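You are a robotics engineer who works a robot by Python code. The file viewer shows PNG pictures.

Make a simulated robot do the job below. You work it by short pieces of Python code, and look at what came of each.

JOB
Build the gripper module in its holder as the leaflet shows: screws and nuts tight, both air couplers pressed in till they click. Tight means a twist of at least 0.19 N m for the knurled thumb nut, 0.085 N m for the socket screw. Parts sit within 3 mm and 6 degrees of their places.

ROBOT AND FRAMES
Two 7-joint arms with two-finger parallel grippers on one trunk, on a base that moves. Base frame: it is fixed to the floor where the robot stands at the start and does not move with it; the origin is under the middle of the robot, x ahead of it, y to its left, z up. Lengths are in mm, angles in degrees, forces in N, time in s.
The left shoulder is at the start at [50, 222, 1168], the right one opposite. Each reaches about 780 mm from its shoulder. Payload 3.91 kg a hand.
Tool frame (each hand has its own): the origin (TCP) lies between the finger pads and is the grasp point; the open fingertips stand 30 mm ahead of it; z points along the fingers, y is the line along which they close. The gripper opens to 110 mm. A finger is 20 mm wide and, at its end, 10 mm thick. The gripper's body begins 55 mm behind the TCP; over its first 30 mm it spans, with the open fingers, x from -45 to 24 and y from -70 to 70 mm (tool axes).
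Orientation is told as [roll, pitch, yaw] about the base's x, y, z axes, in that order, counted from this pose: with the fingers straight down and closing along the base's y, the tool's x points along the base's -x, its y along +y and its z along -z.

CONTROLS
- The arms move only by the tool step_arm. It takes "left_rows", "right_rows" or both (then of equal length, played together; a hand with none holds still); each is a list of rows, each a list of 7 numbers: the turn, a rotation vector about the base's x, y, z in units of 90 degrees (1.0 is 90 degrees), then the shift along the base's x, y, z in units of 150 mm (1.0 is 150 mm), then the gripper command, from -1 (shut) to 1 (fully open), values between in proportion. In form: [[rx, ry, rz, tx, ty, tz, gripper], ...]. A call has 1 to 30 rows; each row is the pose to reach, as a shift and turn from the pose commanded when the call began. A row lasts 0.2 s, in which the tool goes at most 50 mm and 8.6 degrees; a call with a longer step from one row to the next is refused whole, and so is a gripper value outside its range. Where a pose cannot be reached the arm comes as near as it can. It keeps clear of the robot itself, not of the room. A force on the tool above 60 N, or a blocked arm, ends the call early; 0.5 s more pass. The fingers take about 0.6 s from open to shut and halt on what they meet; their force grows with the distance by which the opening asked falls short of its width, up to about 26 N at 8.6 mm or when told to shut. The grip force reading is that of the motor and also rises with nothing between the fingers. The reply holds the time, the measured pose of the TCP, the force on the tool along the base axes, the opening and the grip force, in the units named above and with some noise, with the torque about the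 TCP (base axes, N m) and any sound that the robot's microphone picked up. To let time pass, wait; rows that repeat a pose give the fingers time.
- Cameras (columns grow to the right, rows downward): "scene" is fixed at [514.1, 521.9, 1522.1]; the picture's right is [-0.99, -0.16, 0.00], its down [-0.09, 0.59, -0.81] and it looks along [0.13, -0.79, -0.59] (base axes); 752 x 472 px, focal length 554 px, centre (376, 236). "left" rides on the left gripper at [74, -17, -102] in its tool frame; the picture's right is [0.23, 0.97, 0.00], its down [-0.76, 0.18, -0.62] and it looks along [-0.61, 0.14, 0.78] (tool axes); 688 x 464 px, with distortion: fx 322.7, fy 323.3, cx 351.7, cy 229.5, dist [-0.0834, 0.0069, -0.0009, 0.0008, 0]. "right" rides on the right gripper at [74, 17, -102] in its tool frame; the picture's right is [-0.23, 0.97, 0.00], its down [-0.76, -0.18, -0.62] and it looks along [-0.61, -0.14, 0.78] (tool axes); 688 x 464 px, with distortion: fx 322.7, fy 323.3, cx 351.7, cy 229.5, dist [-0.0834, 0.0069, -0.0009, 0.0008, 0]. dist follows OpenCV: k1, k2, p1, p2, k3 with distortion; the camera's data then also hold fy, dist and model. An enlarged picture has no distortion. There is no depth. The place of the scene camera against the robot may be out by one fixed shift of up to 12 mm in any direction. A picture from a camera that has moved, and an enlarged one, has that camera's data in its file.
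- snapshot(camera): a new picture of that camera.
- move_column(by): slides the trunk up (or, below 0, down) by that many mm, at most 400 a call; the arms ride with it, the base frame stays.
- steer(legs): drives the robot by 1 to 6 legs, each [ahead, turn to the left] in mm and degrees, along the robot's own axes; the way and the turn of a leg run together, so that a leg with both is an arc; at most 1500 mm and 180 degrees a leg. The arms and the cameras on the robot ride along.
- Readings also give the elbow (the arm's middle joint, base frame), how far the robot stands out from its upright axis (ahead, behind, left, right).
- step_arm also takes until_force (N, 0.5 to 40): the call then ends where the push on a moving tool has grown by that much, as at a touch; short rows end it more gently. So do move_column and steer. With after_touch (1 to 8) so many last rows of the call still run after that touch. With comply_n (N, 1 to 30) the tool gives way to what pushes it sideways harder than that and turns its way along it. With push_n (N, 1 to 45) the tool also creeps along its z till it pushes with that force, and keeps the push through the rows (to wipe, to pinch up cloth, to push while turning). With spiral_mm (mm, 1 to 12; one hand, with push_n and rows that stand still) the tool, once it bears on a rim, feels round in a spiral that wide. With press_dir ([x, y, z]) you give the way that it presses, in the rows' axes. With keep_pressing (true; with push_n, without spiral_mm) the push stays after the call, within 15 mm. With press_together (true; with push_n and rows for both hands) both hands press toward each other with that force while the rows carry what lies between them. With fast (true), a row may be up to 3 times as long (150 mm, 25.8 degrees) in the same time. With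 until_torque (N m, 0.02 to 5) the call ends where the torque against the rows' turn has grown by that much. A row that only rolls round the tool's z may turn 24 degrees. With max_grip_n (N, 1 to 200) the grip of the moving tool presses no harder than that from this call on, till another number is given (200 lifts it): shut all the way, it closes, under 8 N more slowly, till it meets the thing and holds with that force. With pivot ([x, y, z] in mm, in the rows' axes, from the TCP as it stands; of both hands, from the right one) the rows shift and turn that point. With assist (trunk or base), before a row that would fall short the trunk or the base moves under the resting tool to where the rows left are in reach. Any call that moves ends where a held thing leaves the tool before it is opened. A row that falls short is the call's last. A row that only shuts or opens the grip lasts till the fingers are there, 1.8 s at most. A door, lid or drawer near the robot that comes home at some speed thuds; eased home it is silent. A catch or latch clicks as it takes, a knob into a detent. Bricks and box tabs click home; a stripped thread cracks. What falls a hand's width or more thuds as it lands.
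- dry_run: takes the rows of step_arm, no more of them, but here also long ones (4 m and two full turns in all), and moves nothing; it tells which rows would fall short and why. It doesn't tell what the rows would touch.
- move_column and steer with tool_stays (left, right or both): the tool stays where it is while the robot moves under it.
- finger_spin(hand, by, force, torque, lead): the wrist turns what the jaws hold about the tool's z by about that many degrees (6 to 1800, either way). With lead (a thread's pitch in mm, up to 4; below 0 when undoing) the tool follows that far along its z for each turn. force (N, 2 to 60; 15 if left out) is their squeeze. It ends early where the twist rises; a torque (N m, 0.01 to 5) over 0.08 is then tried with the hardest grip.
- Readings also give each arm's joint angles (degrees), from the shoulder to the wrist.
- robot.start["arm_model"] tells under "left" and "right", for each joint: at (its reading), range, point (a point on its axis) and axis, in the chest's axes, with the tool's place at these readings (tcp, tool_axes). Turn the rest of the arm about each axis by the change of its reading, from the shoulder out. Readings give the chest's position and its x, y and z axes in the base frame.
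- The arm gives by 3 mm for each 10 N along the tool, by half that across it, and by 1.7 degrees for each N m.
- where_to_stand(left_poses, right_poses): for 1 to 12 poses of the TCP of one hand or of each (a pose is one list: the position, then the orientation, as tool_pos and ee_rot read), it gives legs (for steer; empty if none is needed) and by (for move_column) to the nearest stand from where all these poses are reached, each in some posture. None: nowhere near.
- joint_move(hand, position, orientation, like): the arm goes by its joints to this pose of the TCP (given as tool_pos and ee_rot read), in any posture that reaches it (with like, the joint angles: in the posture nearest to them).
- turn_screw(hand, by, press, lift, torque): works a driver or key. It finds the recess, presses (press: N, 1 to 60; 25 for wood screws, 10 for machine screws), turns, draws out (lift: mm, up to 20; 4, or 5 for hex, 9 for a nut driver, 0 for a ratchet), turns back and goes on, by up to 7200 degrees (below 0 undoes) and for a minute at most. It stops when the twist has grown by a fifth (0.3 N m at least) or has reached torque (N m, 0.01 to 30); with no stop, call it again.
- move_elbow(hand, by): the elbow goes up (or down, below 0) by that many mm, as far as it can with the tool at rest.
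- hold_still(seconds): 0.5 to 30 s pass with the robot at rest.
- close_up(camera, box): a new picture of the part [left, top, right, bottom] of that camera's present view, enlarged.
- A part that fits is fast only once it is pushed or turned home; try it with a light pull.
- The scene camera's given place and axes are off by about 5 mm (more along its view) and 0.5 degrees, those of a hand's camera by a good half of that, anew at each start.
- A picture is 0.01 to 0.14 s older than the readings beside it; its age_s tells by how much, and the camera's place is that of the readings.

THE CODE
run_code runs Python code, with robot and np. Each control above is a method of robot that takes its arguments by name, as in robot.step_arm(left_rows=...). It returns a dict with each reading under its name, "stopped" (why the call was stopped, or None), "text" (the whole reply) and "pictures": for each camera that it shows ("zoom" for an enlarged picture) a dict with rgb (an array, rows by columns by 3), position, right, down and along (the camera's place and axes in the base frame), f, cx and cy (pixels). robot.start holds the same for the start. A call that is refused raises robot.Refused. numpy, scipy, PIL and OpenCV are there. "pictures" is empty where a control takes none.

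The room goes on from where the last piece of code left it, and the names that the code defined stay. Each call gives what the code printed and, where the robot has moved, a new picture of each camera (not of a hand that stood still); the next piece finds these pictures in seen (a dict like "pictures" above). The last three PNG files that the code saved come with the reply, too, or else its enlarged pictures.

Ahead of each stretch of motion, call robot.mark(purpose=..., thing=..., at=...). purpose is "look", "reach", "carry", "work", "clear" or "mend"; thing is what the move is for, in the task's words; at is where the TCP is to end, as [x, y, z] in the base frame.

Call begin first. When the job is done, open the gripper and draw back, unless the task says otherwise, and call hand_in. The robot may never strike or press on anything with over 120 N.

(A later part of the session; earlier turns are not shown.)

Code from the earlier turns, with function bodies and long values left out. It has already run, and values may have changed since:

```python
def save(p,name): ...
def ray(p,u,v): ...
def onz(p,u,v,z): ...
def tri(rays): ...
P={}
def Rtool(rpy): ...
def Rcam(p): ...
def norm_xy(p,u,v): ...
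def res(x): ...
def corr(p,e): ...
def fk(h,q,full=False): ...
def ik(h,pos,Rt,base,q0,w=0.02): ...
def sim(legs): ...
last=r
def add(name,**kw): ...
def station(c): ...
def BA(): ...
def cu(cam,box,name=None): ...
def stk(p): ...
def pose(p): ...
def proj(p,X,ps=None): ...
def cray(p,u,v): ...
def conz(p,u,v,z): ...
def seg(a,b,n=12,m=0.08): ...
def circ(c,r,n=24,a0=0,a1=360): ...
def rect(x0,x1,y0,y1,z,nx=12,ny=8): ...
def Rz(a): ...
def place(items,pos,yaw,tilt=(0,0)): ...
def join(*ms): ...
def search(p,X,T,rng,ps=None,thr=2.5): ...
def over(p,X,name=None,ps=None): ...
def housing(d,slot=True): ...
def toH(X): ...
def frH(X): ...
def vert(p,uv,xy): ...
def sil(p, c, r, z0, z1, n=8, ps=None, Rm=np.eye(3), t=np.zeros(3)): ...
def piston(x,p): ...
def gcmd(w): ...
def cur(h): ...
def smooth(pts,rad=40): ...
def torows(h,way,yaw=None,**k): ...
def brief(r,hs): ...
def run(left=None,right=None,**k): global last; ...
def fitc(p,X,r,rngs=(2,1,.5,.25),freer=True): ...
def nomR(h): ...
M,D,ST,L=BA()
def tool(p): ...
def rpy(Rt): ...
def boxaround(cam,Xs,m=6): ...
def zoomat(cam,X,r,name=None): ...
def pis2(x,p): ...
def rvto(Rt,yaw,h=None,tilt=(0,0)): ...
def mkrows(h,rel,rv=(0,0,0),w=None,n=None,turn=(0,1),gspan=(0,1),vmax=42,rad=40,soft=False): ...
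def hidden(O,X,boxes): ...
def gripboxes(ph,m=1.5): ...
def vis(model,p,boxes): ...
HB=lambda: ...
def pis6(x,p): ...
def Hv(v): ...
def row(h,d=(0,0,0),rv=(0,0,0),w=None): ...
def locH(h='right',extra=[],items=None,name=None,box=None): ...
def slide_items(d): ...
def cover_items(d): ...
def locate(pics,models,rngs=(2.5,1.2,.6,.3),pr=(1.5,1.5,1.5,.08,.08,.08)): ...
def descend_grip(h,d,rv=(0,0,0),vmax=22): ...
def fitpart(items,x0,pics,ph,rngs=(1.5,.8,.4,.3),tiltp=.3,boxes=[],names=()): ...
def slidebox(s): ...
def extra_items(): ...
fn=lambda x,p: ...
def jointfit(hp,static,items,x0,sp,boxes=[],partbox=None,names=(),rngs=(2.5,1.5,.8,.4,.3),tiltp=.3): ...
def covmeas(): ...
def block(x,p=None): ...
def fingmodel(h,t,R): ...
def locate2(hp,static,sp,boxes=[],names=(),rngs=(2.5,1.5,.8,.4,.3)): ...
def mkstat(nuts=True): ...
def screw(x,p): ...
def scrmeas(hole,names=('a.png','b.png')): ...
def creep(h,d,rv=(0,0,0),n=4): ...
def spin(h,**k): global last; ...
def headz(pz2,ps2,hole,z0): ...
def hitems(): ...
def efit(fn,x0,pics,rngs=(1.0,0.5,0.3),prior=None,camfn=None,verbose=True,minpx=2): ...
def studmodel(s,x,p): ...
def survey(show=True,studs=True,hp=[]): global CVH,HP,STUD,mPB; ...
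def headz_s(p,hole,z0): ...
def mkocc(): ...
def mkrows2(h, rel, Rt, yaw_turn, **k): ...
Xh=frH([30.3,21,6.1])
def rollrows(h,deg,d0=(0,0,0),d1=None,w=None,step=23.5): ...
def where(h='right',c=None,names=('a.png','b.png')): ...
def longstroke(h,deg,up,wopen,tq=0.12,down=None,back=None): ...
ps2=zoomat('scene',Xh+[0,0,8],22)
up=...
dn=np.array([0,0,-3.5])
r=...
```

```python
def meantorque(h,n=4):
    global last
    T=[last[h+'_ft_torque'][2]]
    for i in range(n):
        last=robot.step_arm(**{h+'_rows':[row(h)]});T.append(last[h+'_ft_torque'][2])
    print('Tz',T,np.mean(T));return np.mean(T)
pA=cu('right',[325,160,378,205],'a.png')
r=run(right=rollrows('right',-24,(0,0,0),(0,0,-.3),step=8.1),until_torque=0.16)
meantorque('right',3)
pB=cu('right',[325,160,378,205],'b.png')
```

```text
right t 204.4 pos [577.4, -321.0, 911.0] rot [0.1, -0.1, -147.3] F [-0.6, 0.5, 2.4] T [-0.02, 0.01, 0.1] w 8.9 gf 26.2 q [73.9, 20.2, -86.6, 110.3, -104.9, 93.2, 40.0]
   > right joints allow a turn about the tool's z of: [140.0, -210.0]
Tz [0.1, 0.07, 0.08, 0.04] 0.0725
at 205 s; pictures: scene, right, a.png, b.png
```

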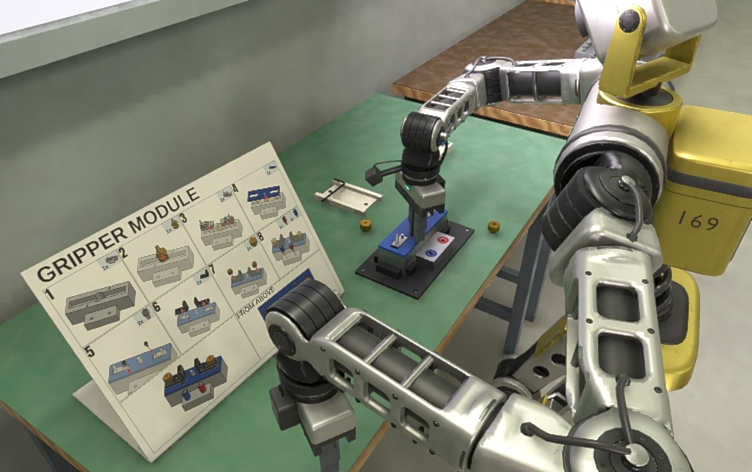

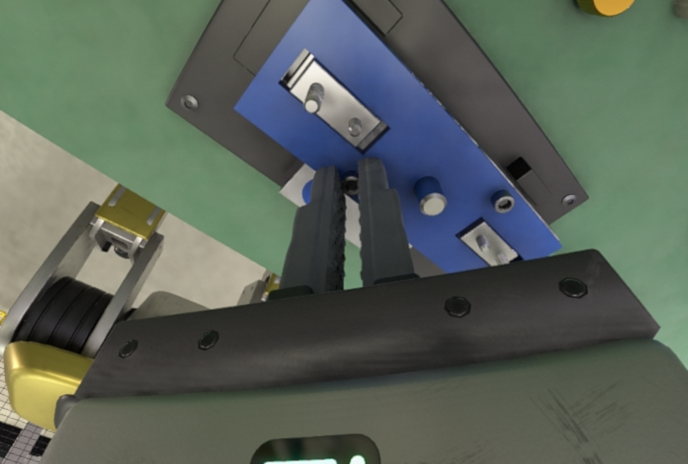

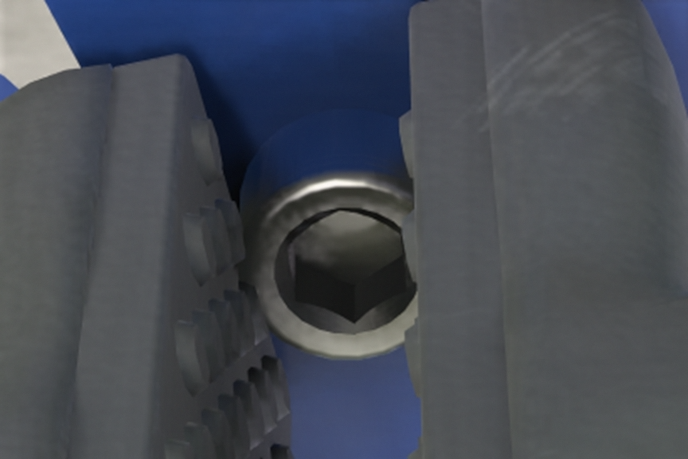

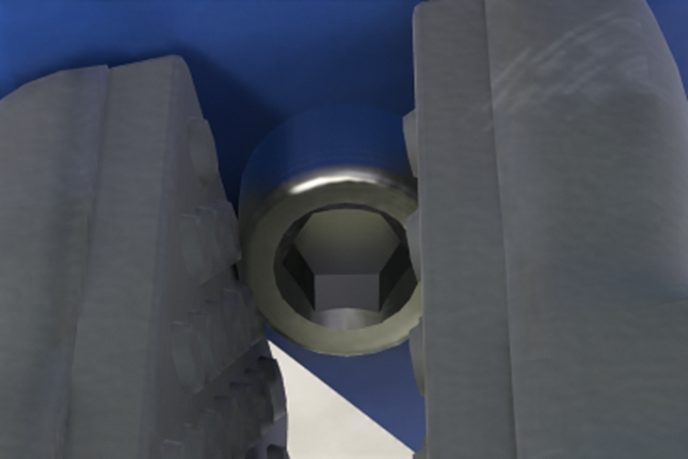

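```python
t,R=where(names=())
Xh=frH([-30,-21,6.05]);d=frH([-30,-21,20])-t;turn=35-rpy(R)[2]
robot.mark(purpose='reach',thing='socket screw',at=list(frH([-30,-21,40])))
rows=[row('right',w=15),row('right',(0,0,10),w=15),row('right',(0,0,22),(0,0,5),w=15)]
n=8
for i in range(1,n+1):
    f=i/n;s=.5-.5*np.cos(np.pi*f)
    rows.append(row('right',(d[0]*s,d[1]*s,25 if i<n else 20),(0,0,5+(turn-5)*f),w=15))
rows+=[row('right',d+[0,0,2],(0,0,turn),w=15),row('right',d,(0,0,turn),w=15)]
r=run(right=rows,fast=True)
pics=survey(show=False,studs=False);STAT=mkstat();OCC=mkocc();Xh=frH([-30,-21,6.05])
t,R=where()
ps2=zoomat('scene',frH([30,21,12]),22);print(headz_s(ps2,frH([30,21,0]),12.2))
```

```text
loc n 93 inl 71 cam [-0.81 -1.36 -0.86 -0.05  0.01 -0.4 ] tip [ 578.16 -320.48  881.15] H [29.84 21.15  7.34] [  -0.01    0.01 -147.81]
right t 208.3 pos [594.8, -391.7, 922.1] rot [0.0, 0.0, 35.0] F [-0.8, -0.4, -0.3] T [0.0, 0.01, -0.02] w 15.0 gf 0.0 q [83.5, 31.7, -93.4, 110.5, -97.5, 85.5, -152.3]
   > right joints allow a turn about the tool's z of: [330.0, -20.0]
fit n 141 inl 109
housing shift [0.5  0.66 0.  ] 0.032870732539578285
fit n 214 inl 174
cover in H [0.35 0.33 6.05] -0.4227171926936961 holes [array([30.5 , 21.11,  6.05]), array([-29.81, -20.44,   6.05])]
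loc n 185 inl 146 cam [ 0.65  0.8   0.77  0.03  0.05 -0.03] tip [ 594.75 -392.06  893.23] H [-29.51 -21.68  19.42] [ 0.07  0.18 35.03]
[12.12  0.02  0.  ]
at 208 s; pictures: scene, right, a.png, b.png, c.png
```

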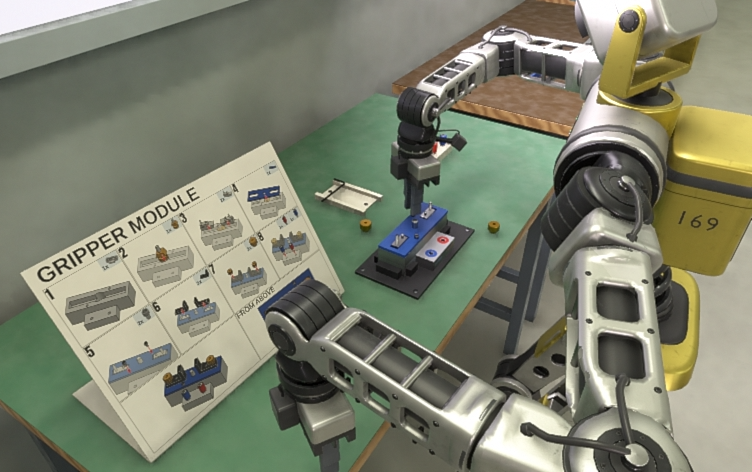

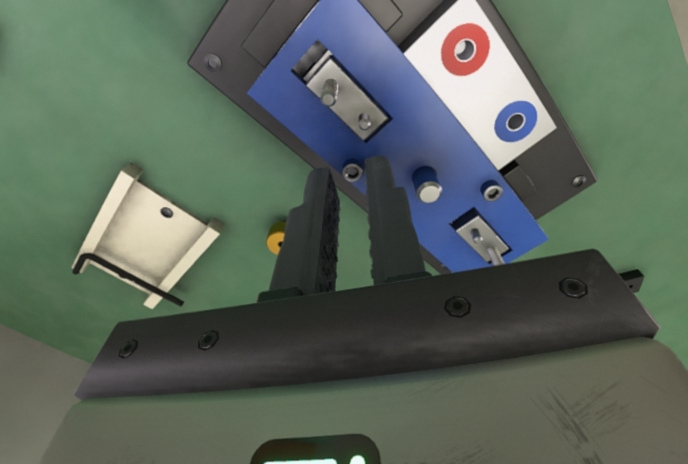

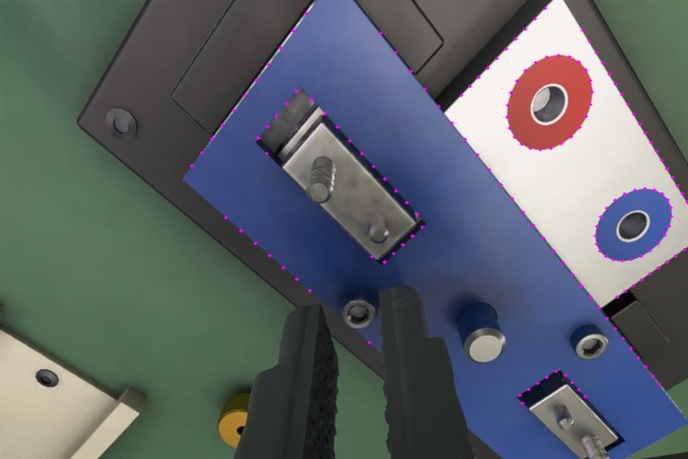

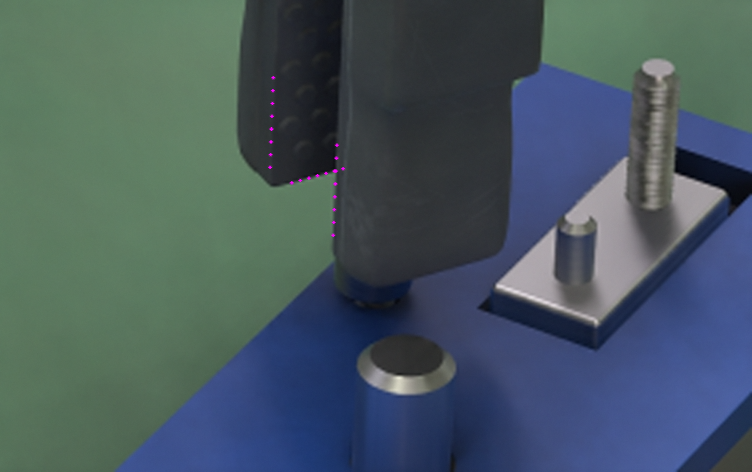

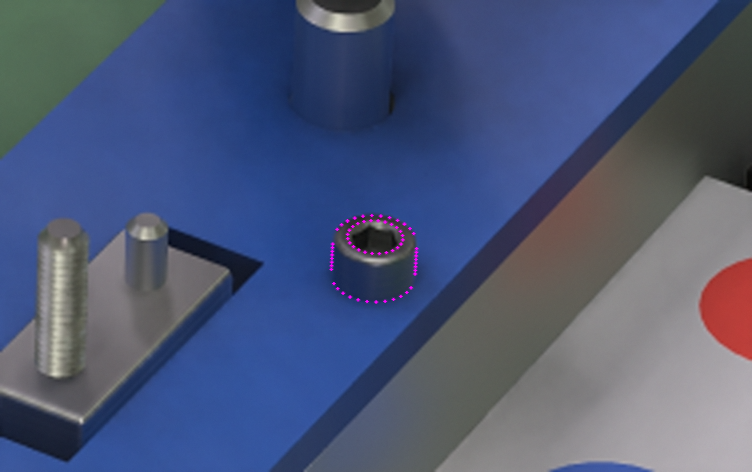

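```python
robot.mark(purpose='work',thing='socket screw',at=list(frH([-30,-21,37.5])))
d=frH([-30,-21,10.2])-t
r=run(right=creep('right',d,n=3)+[row('right',d,w=0)])
t,R=where()
if abs(toH(t)[2]-10.3)<.6 and np.linalg.norm(r['right_force'])<6:
    r=run(right=rollrows('right',-245,(0,0,-.2),Hv([.4,.1,-1.0])),until_torque=0.12)
    t,R=where()
```

```text
right t 209.7 pos [592.1, -391.2, 915.1] rot [0.0, -0.1, 34.9] F [1.6, -1.5, 0.5] T [-0.05, 0.02, -0.01] w 7.7 gf 26.3 q [82.7, 31.8, -94.0, 110.6, -98.7, 84.8, -152.0]
   > right joints allow a turn about the tool's z of: [330.0, -20.0]
loc n 169 inl 130 cam [-0.57  1.16 -0.02  0.02  0.05 -0.13] tip [ 593.48 -392.34  884.96] H [-30.26 -20.62  11.15] [-0.13  0.05 34.92]
at 210 s; pictures: scene, right, a.png, b.png
```

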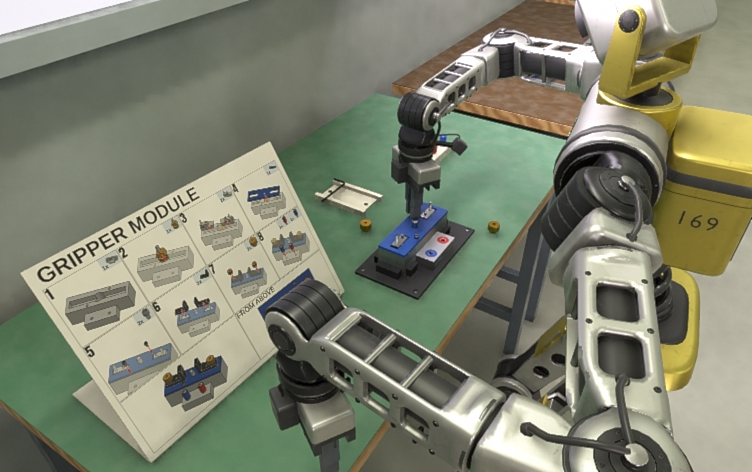

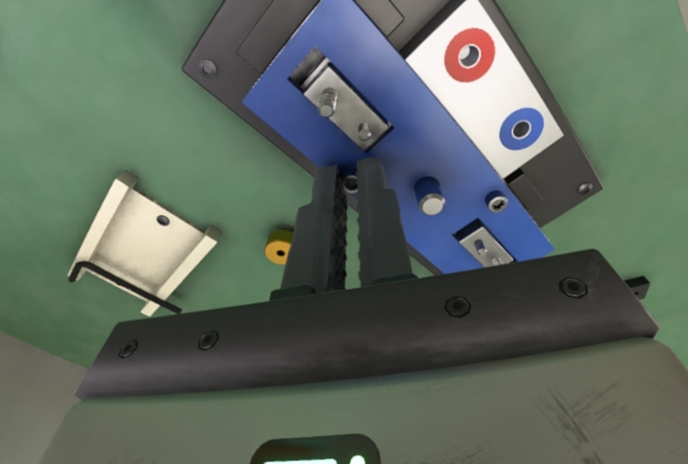

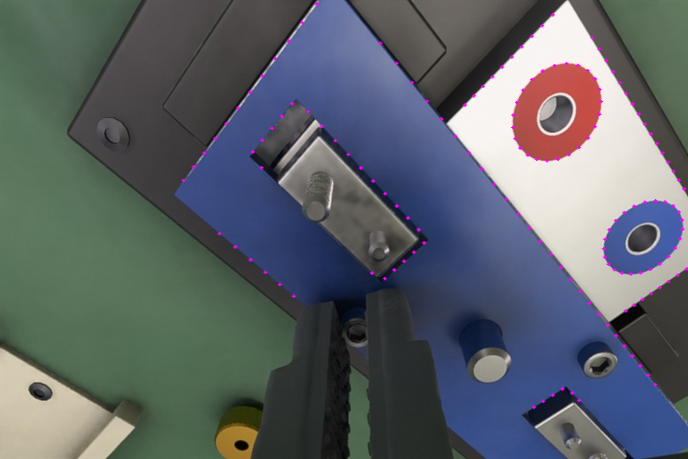

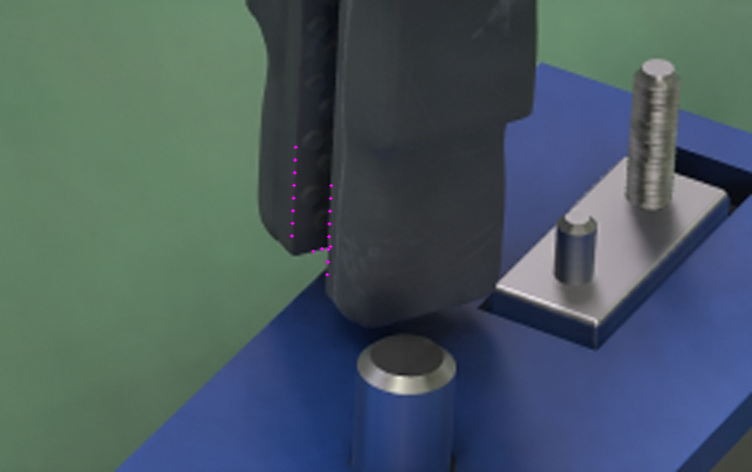

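```python
r=run(right=rollrows('right',-245,(0,0,-.4),Hv([.4,-.2,-1.5])),until_torque=0.12)
t,R=where()
if not r['stopped']:
    up=Hv([-.4,0,10])
    rows=[row('right',w=15),row('right',up,w=15)]+rollrows('right',245,up,w=15)
    r=run(right=rows)
    t,R=where();pz2=cu('right',[318,140,388,205],'c.png');print(headz(pz2,None,frH([-30,-21,0]),13.2))
```

```text
right t 212.4 pos [594.3, -390.4, 913.0] rot [0.2, 0.0, 149.7] F [1.9, -1.8, 3.3] T [-0.01, -0.05, 0.01] w 7.7 gf 25.7 q [69.3, 30.7, -78.6, 110.1, -106.6, 96.6, 90.5]
   > right joints allow a turn about the tool's z of: [90.0, -260.0]
loc n 84 inl 74 cam [-1.99  0.44 -1.75 -0.04  0.02  0.01] tip [ 594.36 -392.65  884.33] H [-30.21 -21.56  10.52] [  0.25   0.04 149.82]
right t 215.7 pos [594.0, -390.3, 921.5] rot [0.1, -0.2, 35.2] F [0.9, -1.0, -0.6] T [0.0, 0.01, -0.01] w 14.8 gf 0.1 q [82.4, 32.0, -92.2, 111.0, -98.3, 86.2, -152.3]
   > right joints allow a turn about the tool's z of: [330.0, -20.0]
loc n 185 inl 140 cam [-1.2   1.25  0.35  0.07  0.11 -0.06] tip [ 593.24 -391.82  892.73] H [-29.87 -20.2   18.92] [ 0.02 -0.06 35.16]
[12.96 -0.01  0.04]
at 216 s; pictures: scene, right, a.png, b.png, c.png
```

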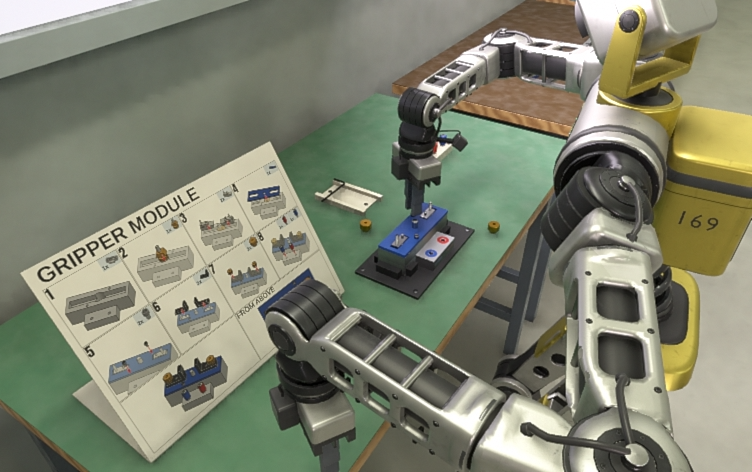

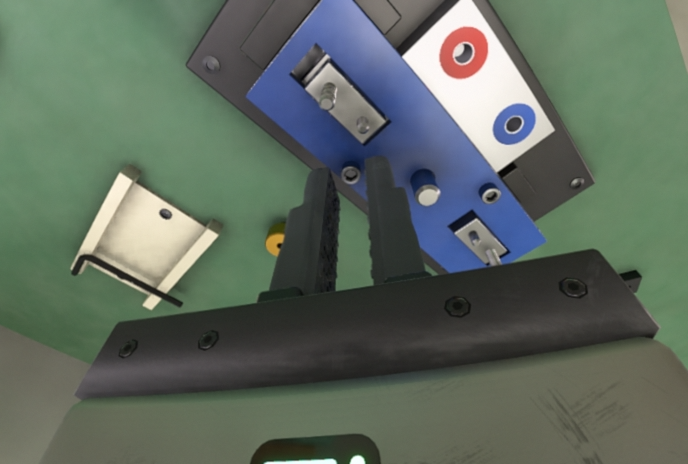

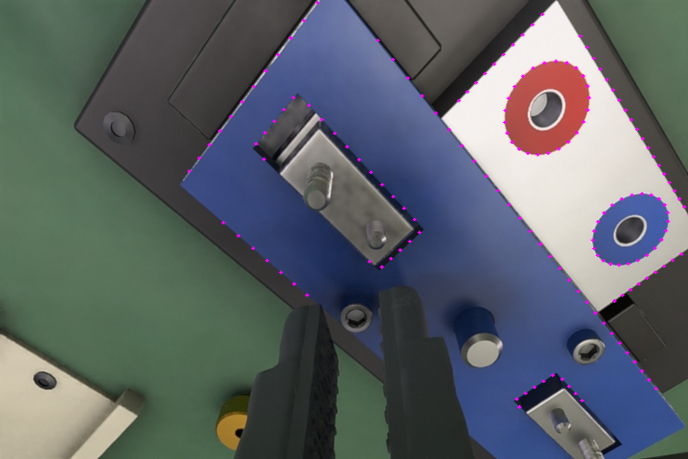

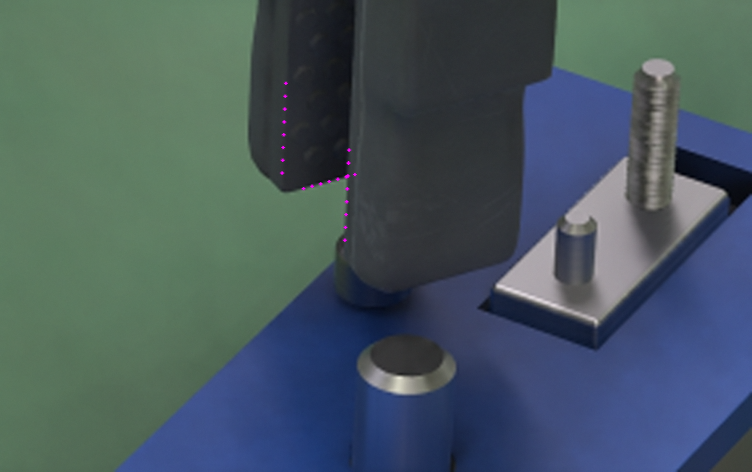

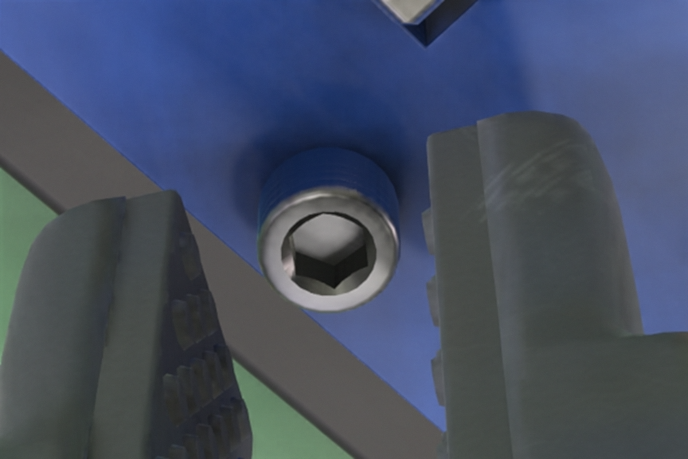

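```python
d=Hv([-.1,-.7,-9.6])
r=run(right=creep('right',d,n=3)+[row('right',d,w=0)])
t,R=where()
if 9.5<toH(t)[2]<10.8 and np.linalg.norm(r['right_force'])<6:
    r=run(right=rollrows('right',-245,(0,0,-.2),Hv([.4,.7,-1.0])),until_torque=0.10)
    if not r['stopped']:
        r=run(right=[row('right',w=13.5)]+rollrows('right',69,Hv([-.3,-.2,0]),Hv([-.3,-.2,-1.2]),w=13.5))
    t,R=where();pz2=cu('right',[318,140,388,205],'c.png');print(headz(pz2,None,frH([-30,-21,0]),12.5))
```

```text
right t 217.1 pos [593.1, -392.2, 913.3] rot [-0.2, -0.1, 35.0] F [0.4, -0.8, 0.3] T [0.0, 0.04, -0.03] w 8.0 gf 25.6 q [81.5, 31.6, -92.9, 110.3, -99.5, 85.6, -152.3]
   > right joints allow a turn about the tool's z of: [330.0, -20.0]
loc n 168 inl 133 cam [-1.82  0.8  -0.6   0.    0.06 -0.09] tip [ 594.4  -391.8   883.51] H [-29.41 -21.27   9.7 ] [-0.17  0.04 35.13]
right t 219.8 pos [593.0, -391.5, 912.1] rot [0.0, -0.1, 150.1] F [-2.0, -0.8, 3.0] T [-0.02, 0.04, -0.02] w 7.9 gf 25.6 q [67.4, 30.6, -76.9, 110.3, -107.8, 97.5, 89.7]
   > right joints allow a turn about the tool's z of: [90.0, -260.0]
right t 221.6 pos [593.3, -392.0, 910.5] rot [0.1, -0.3, -140.8] F [-0.4, -0.3, 0.0] T [-0.01, -0.01, 0.01] w 13.4 gf 0.0 q [72.0, 31.2, -82.7, 110.1, -105.1, 93.5, 21.8]
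   > right joints allow a turn about the tool's z of: [160.0, -190.0]
loc n 110 inl 97 cam [-1.34 -0.54 -0.44 -0.03 -0.04 -0.12] tip [ 593.48 -392.42  880.8 ] H [-30.33 -20.66   6.99] [  -0.09   -0.15 -140.92]
[12.08 -0.   -0.  ]
at 222 s; pictures: scene, right, a.png, b.png, c.png
```

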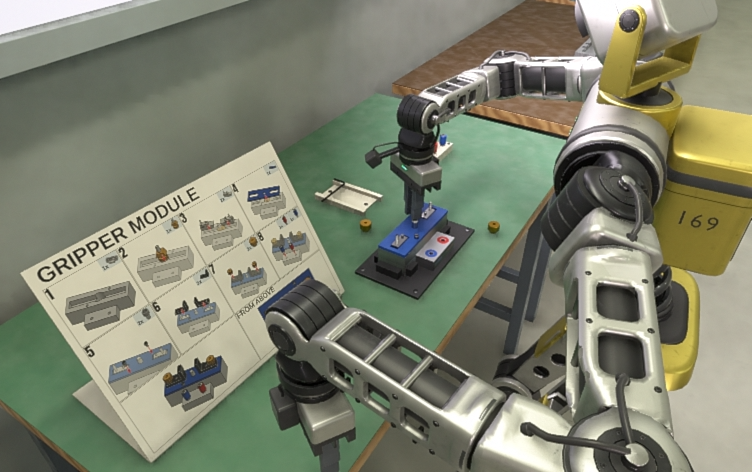

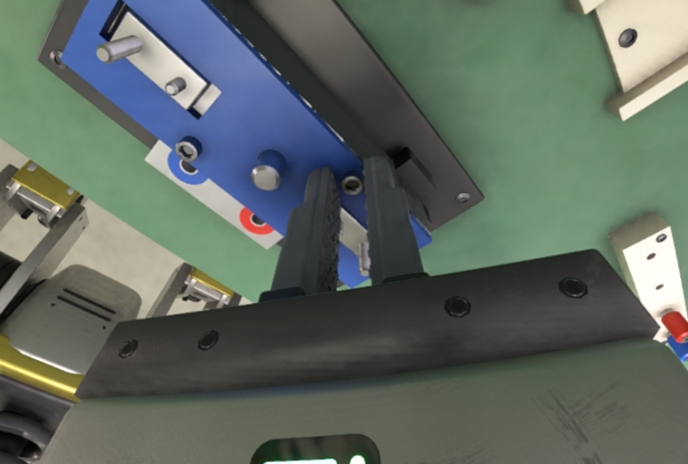

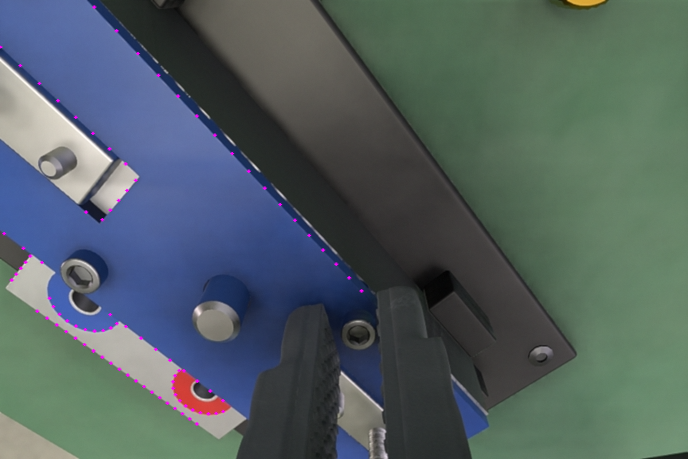

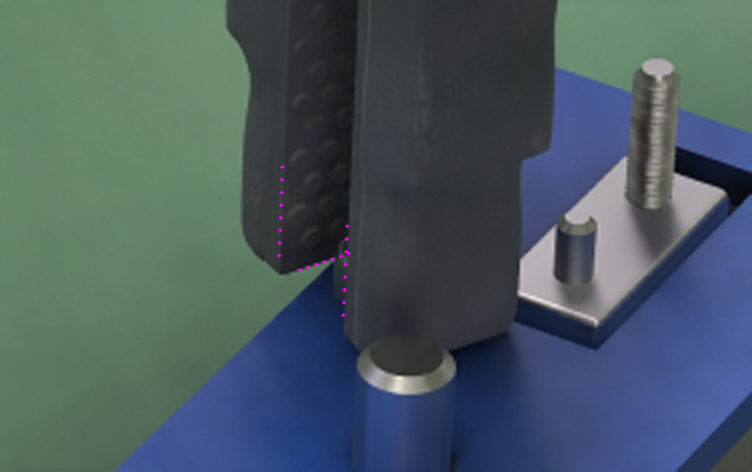

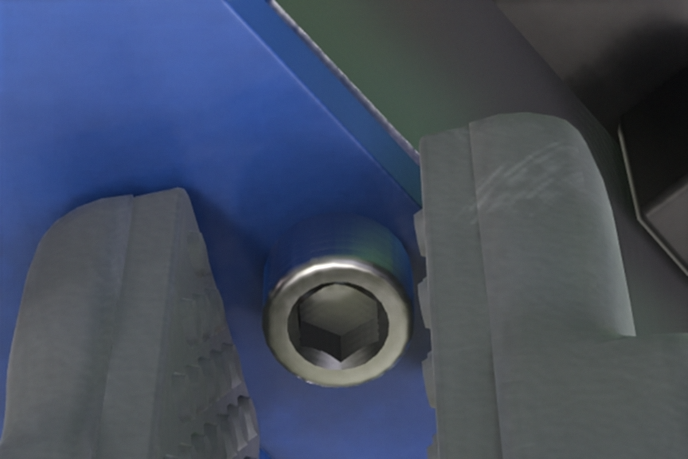

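```python
r=run(right=[row('right',Hv([.2,-.2,.2]),w=0)])
for i in range(4):
    r=run(right=rollrows('right',-68,(0,0,-.1),Hv([.3,0,-.7]),step=11.4),until_torque=0.10)
    if r['stopped'] or r['right_ft_torque'][2]>0.085: break
    rows=[row('right',w=13.5)]+rollrows('right',68,Hv([-.3,0,.7]),w=13.5);rows+=[rows[-1],rows[-1][:6]+[-1.0]]
    r=run(right=rows)
    if r['stopped'] or np.linalg.norm(r['right_force'])>8: break
t,R=where();pA=cu('right',[325,160,378,205],'c.png')
```

```text
right t 222.2 pos [593.4, -392.3, 910.5] rot [0.1, -0.4, -140.6] F [0.3, -0.1, -0.6] T [-0.05, 0.0, 0.0] w 8.3 gf 26.2 q [72.0, 31.2, -82.7, 110.1, -105.2, 93.5, 21.8]
   > right joints allow a turn about the tool's z of: [160.0, -190.0]
right t 223.8 pos [593.4, -391.8, 910.3] rot [-0.2, -0.3, 151.2] F [-2.4, 1.2, -0.1] T [0.03, 0.06, 0.02] w 8.3 gf 25.9 q [66.7, 30.6, -76.5, 110.1, -108.2, 97.5, 88.2]
   > right joints allow a turn about the tool's z of: [90.0, -260.0]
right t 225.6 pos [593.7, -392.0, 910.3] rot [0.2, 0.0, -141.1] F [-0.5, -0.4, 0.1] T [-0.05, 0.01, 0.01] w 8.9 gf 26.0 q [71.5, 31.3, -82.1, 110.3, -105.6, 93.6, 21.9]
   > left_mean force: [-0.1, -0.01, -0.14]
   > right_mean force: [0.04, -0.14, 0.06]
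   > right joints allow a turn about the tool's z of: [160.0, -190.0]
right t 228.1 pos [593.8, -392.1, 910.3] rot [-0.2, 0.1, 162.7] F [-0.3, -0.2, -0.3] T [0.01, -0.01, 0.01] w 8.8 gf 25.6 q [68.0, 30.9, -78.1, 110.2, -107.6, 96.3, 77.2]
   > right joints allow a turn about the tool's z of: [100.0, -250.0]
   > stopped in row 6 (right hand): the torque grew by the amount asked; the commanded pose is now the measured one
STOPPED stopped in row 6 (right hand): the torque grew by the amount asked; the commanded pose is now the measured one
loc n 77 inl 73 cam [-0.91 -0.61  0.72 -0.08  0.03 -0.02] tip [ 594.05 -392.38  880.82] H [-30.08 -21.17   7.01] [ -0.17   0.13 162.75]
at 228 s; pictures: scene, right, a.png, b.png, c.png
```

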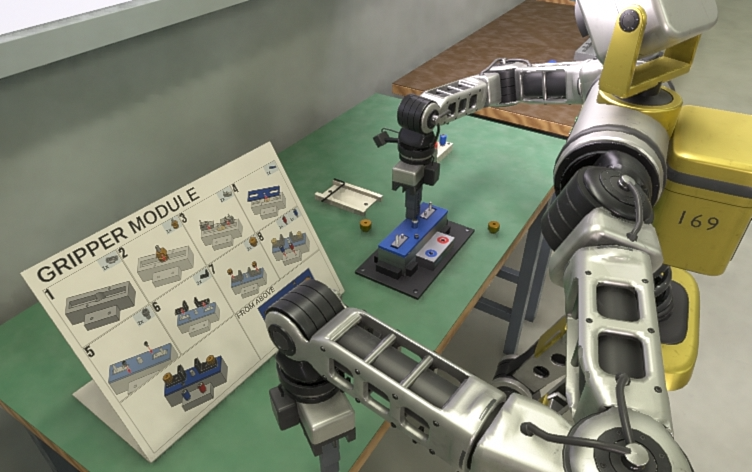

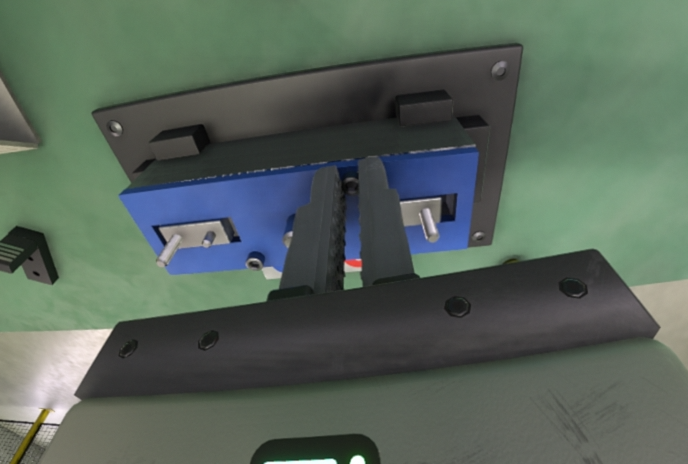

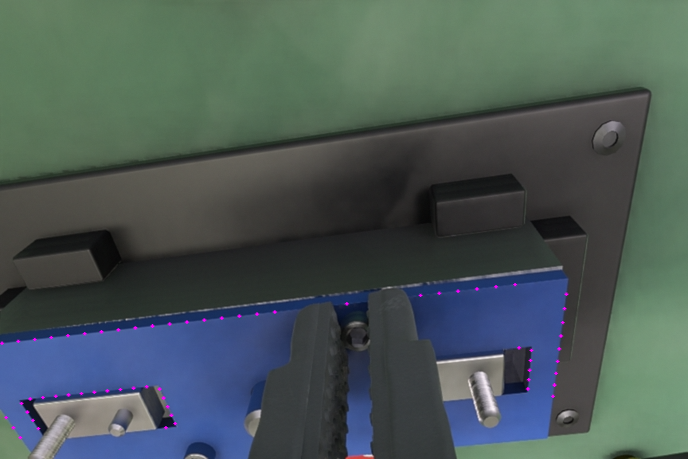

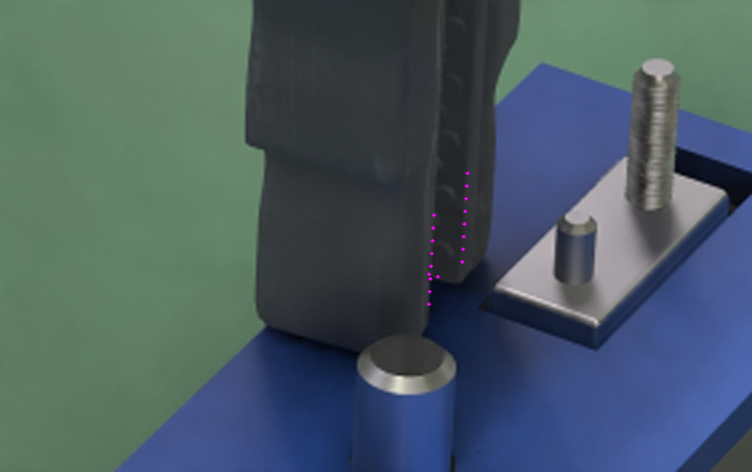

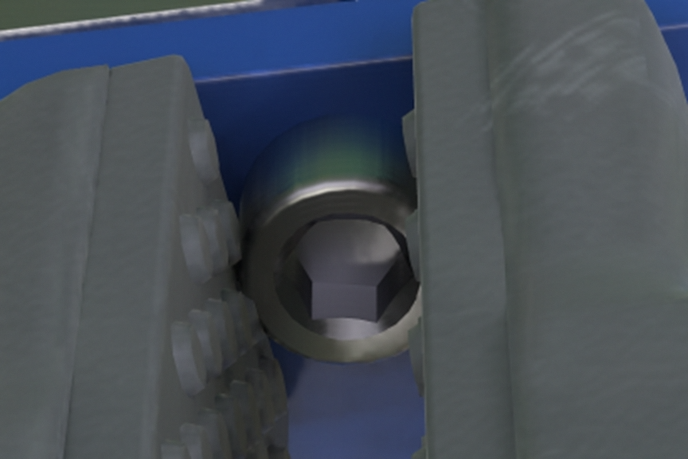

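```python
r=run(right=rollrows('right',-13,step=4.4),until_torque=0.115)
pB=cu('right',[325,160,378,205],'c.png')
```

```text
right t 229.4 pos [594.0, -391.8, 910.4] rot [-0.3, 0.1, 149.9] F [-0.6, 0.1, -0.4] T [0.01, -0.02, 0.09] w 9.0 gf 26.5 q [67.0, 30.8, -76.9, 110.3, -108.3, 97.2, 89.7]
   > right joints allow a turn about the tool's z of: [90.0, -260.0]
at 229 s; pictures: scene, right, c.png
```

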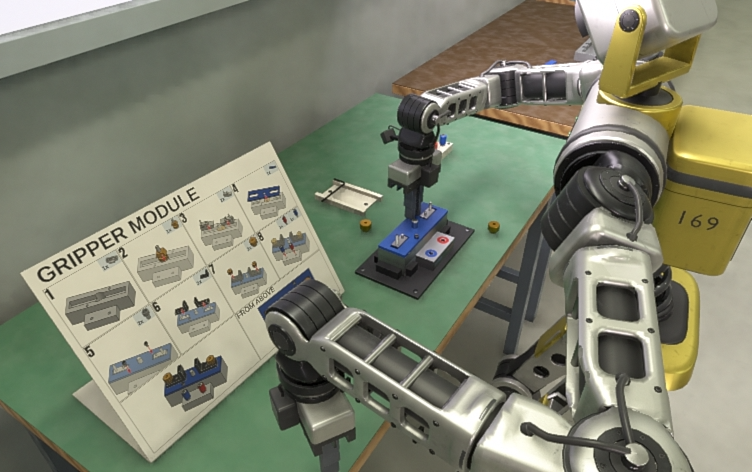

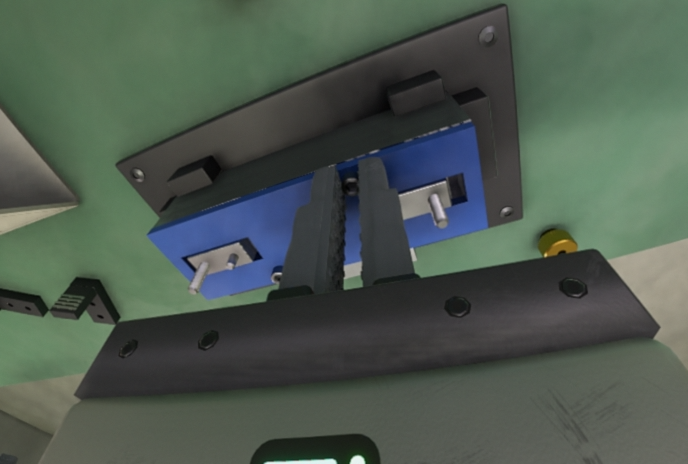

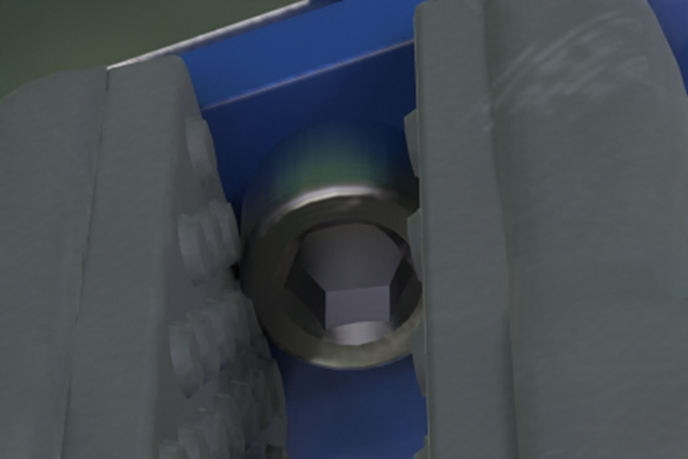

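```python
v=L['f1h2']-L['f1h1'];a1=np.degrees(np.arctan2(v[1],v[0]));v=L['f2h2']-L['f2h1'];a2=np.degrees(np.arctan2(v[1],v[0]));print(a1,a2,L['f1h2'],L['f2h2'])
for a,b in [((590,215),(307,60)),((523,245),(338,116)),((511,117),(160,166)),((432,62),(201,270)),((498,35),(171,221)),((511,50),(201,201)),((445,80),(233,251))]:
    X,e=tri([cray(P['sF'],*a),cray(P['lF2'],*b)]);print((X-L['f1h2'])@Rz(a1),e)
save(P['sF1'],'a.png');save(P['sF2'],'b.png')
```

```text
130.41034057322548 -143.8454867493383 [634.27 -84.7  829.86] [695.6  -29.74 829.74]
[11.63 12.16 -0.55] [0.24, 0.24]
[ 11.98 -11.99  -0.15] [0.08, 0.08]
[-36.56  11.55   0.04] [0.22, 0.22]
[-46.1  -11.46  28.74] [0.05, 0.05]
[-45.83  11.9   29.39] [0.45, 0.45]
[-36.71  11.94  30.22] [0.04, 0.04]
[-36.25 -11.88  29.4 ] [0.26, 0.26]
at 229 s; pictures: a.png, b.png
```

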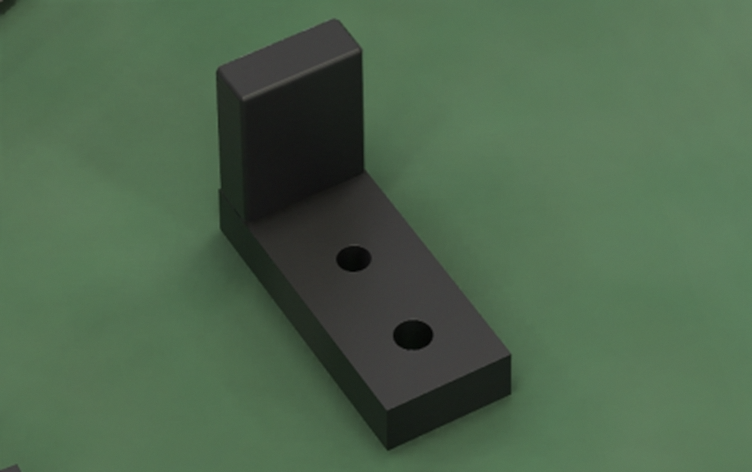

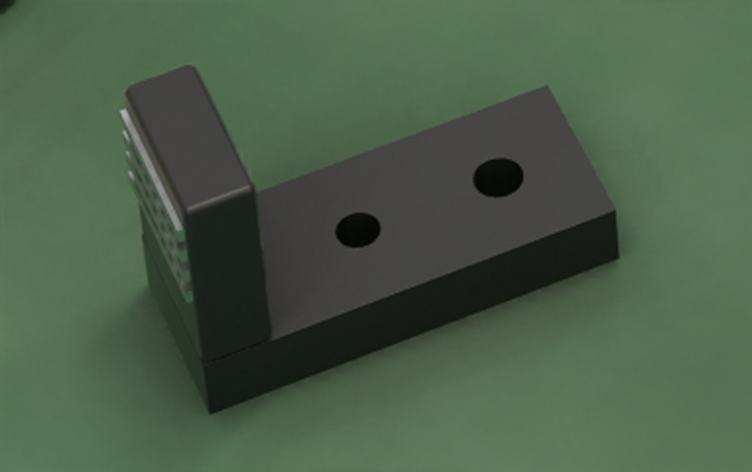

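```python
def fing_items(d,far=True):
    x1,xu,x0,hw,hu,r1,r2=d
    it=[seg((xu,s*hw,0),(x1,s*hw,0),14) for s in(1,-1)]+[seg((x1,-hw,0),(x1,hw,0),10),circ((0,0,0),r1,20),circ((-20,0,0),r2,20)]
    return it+(rect(x0,xu,-hw+.3,hw-.3,hu,4,8) if far else [])
f1p=[P[k] for k in('sF1','lF')];f2p=[P['sF2']]
def fn(x,p):
    A=place(fing_items(x[7:]),[x[0],x[1],x[6]],x[2]);B=place(fing_items(x[7:]),[x[3],x[4],x[6]],x[5])
    return A if any(p is q for q in f1p) else B if p is P['sF2'] else join(A,B)
x=efit(fn,np.r_[L['f1h2'][:2],a1,L['f2h2'][:2],a2,829.8,12,-36,-46,12,30,3.4,3],f1p+f2p+[P['lF2']],rngs=(1,.6,.3,.3));print(x)
F1=np.r_[x[0],x[1],x[6],x[2]];F2=np.r_[x[3],x[4],x[6],x[5]];FD=x[7:]
over(P['sF1'],fn(x,P['sF1'])[0],'a.png');over(P['sF2'],fn(x,P['sF2'])[0],'b.png')
S0=dict(robot.start['pictures']['scene']);S0['cam']='s'
A=conz(S0,344,293,820);B=conz(S0,152,461,820);e=(B-A)/np.linalg.norm(B-A);o,d=cray(S0,271,142);Tp=o+d*((A-o)@e)/(d@e);print(A,B,Tp,np.degrees(np.arctan2(np.linalg.norm((Tp-A)[:2]),(Tp-A)[2])))
nrm=np.cross(e,Tp-A);nrm/=np.linalg.norm(nrm);nrm*=np.sign(nrm[2])
for Fk,yaw in((F2,F2[3]+180),(F1,F1[3])):
    g=Fk[:3]+Rz(Fk[3])@[-35,0,-3];Rt=Rtool([0,0,yaw])
    print(g,yaw,min((g+Rt@[x_,y_,0]-A)@nrm for x_ in(-10,10) for y_ in(-32,32)),min((g+Rt@[x_,y_,-85]-A)@nrm for x_ in(-45,24) for y_ in(-70,70)),(g+Rt@[74,-17,-132]-A)@nrm)
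```

```text
fit n 506 inl 420
[ 634.22  -84.61  130.66  695.44  -29.67 -144.1   829.77   12.02  -36.25  -45.91   11.99   29.51    3.31    2.91]
[ 698.26 -209.42  820.  ] [884.96 162.93 820.  ] [ 829.04 -275.   1085.09] 28.893315150272162
[723.79  -9.15 826.77] 35.90216611869661 32.981325613617 30.397970651276 142.336462253907
[ 657.03 -111.16  826.77] 130.66388219715128 55.2072153405672 72.12753666690762 72.3662634202192
at 229 s; pictures: a.png, b.png
```

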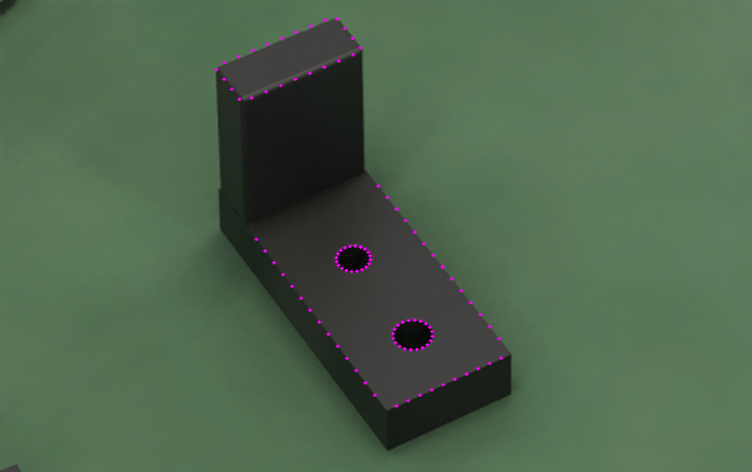

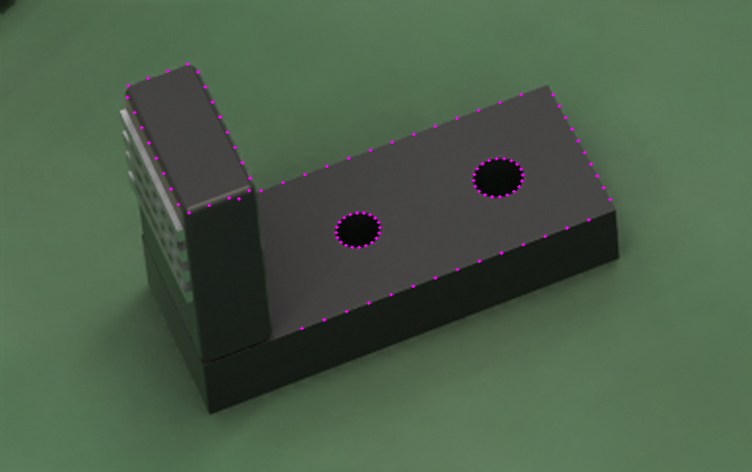

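```python
gF=F2[:3]+Rz(F2[3])@[-35,0,-3]
robot.mark(purpose='clear',thing='socket screw',at=list(t+[0,0,80]))
r=run(right=[row('right',w=15)])
pl=cu('left',[200,50,500,250]);tl,Rl=tool(pl);print(tl,rpy(Rl))
d=L['cplR']+[0,0,14]-t
rr=mkrows2('right',[[0,0,52],[d[0],d[1],40],d],R,7.3,w=30,gspan=(.2,.8),turn=(.15,.9),rad=20,vmax=38)
dl=gF+[0,0,44]-tl
lr=mkrows2('left',[[dl[0],dl[1],dl[2]+28],dl],Rl,F2[3]+180-rpy(Rl)[2],w=40,n=len(rr),rad=25)
robot.mark(purpose='reach',thing='black finger',at=list(gF+[0,0,30]))
print(robot.dry_run(left_rows=lr,right_rows=rr)['text'])
r=run(left=lr,right=rr)
pj=cu('left',[170,10,480,215]);ps=zoomat('scene',gF+[0,0,25],50)
mF=join(place(fing_items(FD),F2[:3],F2[3]),place(fing_items(FD),F1[:3],F1[3]))
tl,Rl=locate2([pj],mF,[],names=('a.png',));print(gF-tl);save(ps,'b.png')
```

```text
right t 229.9 pos [594.0, -391.8, 910.4] rot [-0.4, 0.1, 149.8] F [-0.1, 0.2, 0.3] T [0.0, 0.02, 0.01] w 15.1 gf 0.0 q [67.0, 30.8, -76.9, 110.3, -108.3, 97.2, 89.8]
   > left_mean force: [-0.17, -0.27, -0.16]
   > right_mean force: [-0.28, 0.0, -0.04]
   > right joints allow a turn about the tool's z of: [90.0, -260.0]
[639.73 168.65 918.84] [-0.06  0.28 35.75]
every row is in reach
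left t 232.9 pos [723.0, -7.0, 902.0] rot [0.0, -0.2, 35.9] F [0.3, -0.6, 0.6] T [0.01, -0.02, -0.03] w 40.2 gf 0.0 q [101.6, 66.5, -119.3, 109.2, -91.8, 71.0, -85.8]
right t 232.9 pos [575.1, -737.3, 912.4] rot [-0.2, -0.1, 157.2] F [-1.0, 0.6, 0.1] T [0.04, 0.0, 0.0] w 29.9 gf 0.0 q [69.0, 65.2, -73.2, 83.1, -98.0, 86.6, 23.2]
   > left joints allow a turn about the tool's z of: [80.0, -250.0]
   > right joints allow a turn about the tool's z of: [150.0, -190.0]
loc n 102 inl 88 cam [ 0.19  0.9   1.66  0.01  0.01 -0.04] tip [724.44  -8.65 873.05] H [374.24   6.65  -0.75] [ 0.08 -0.2  35.85]
[ -0.65  -0.5  -46.29]
at 233 s; pictures: scene, right, left, a.png, b.png
```

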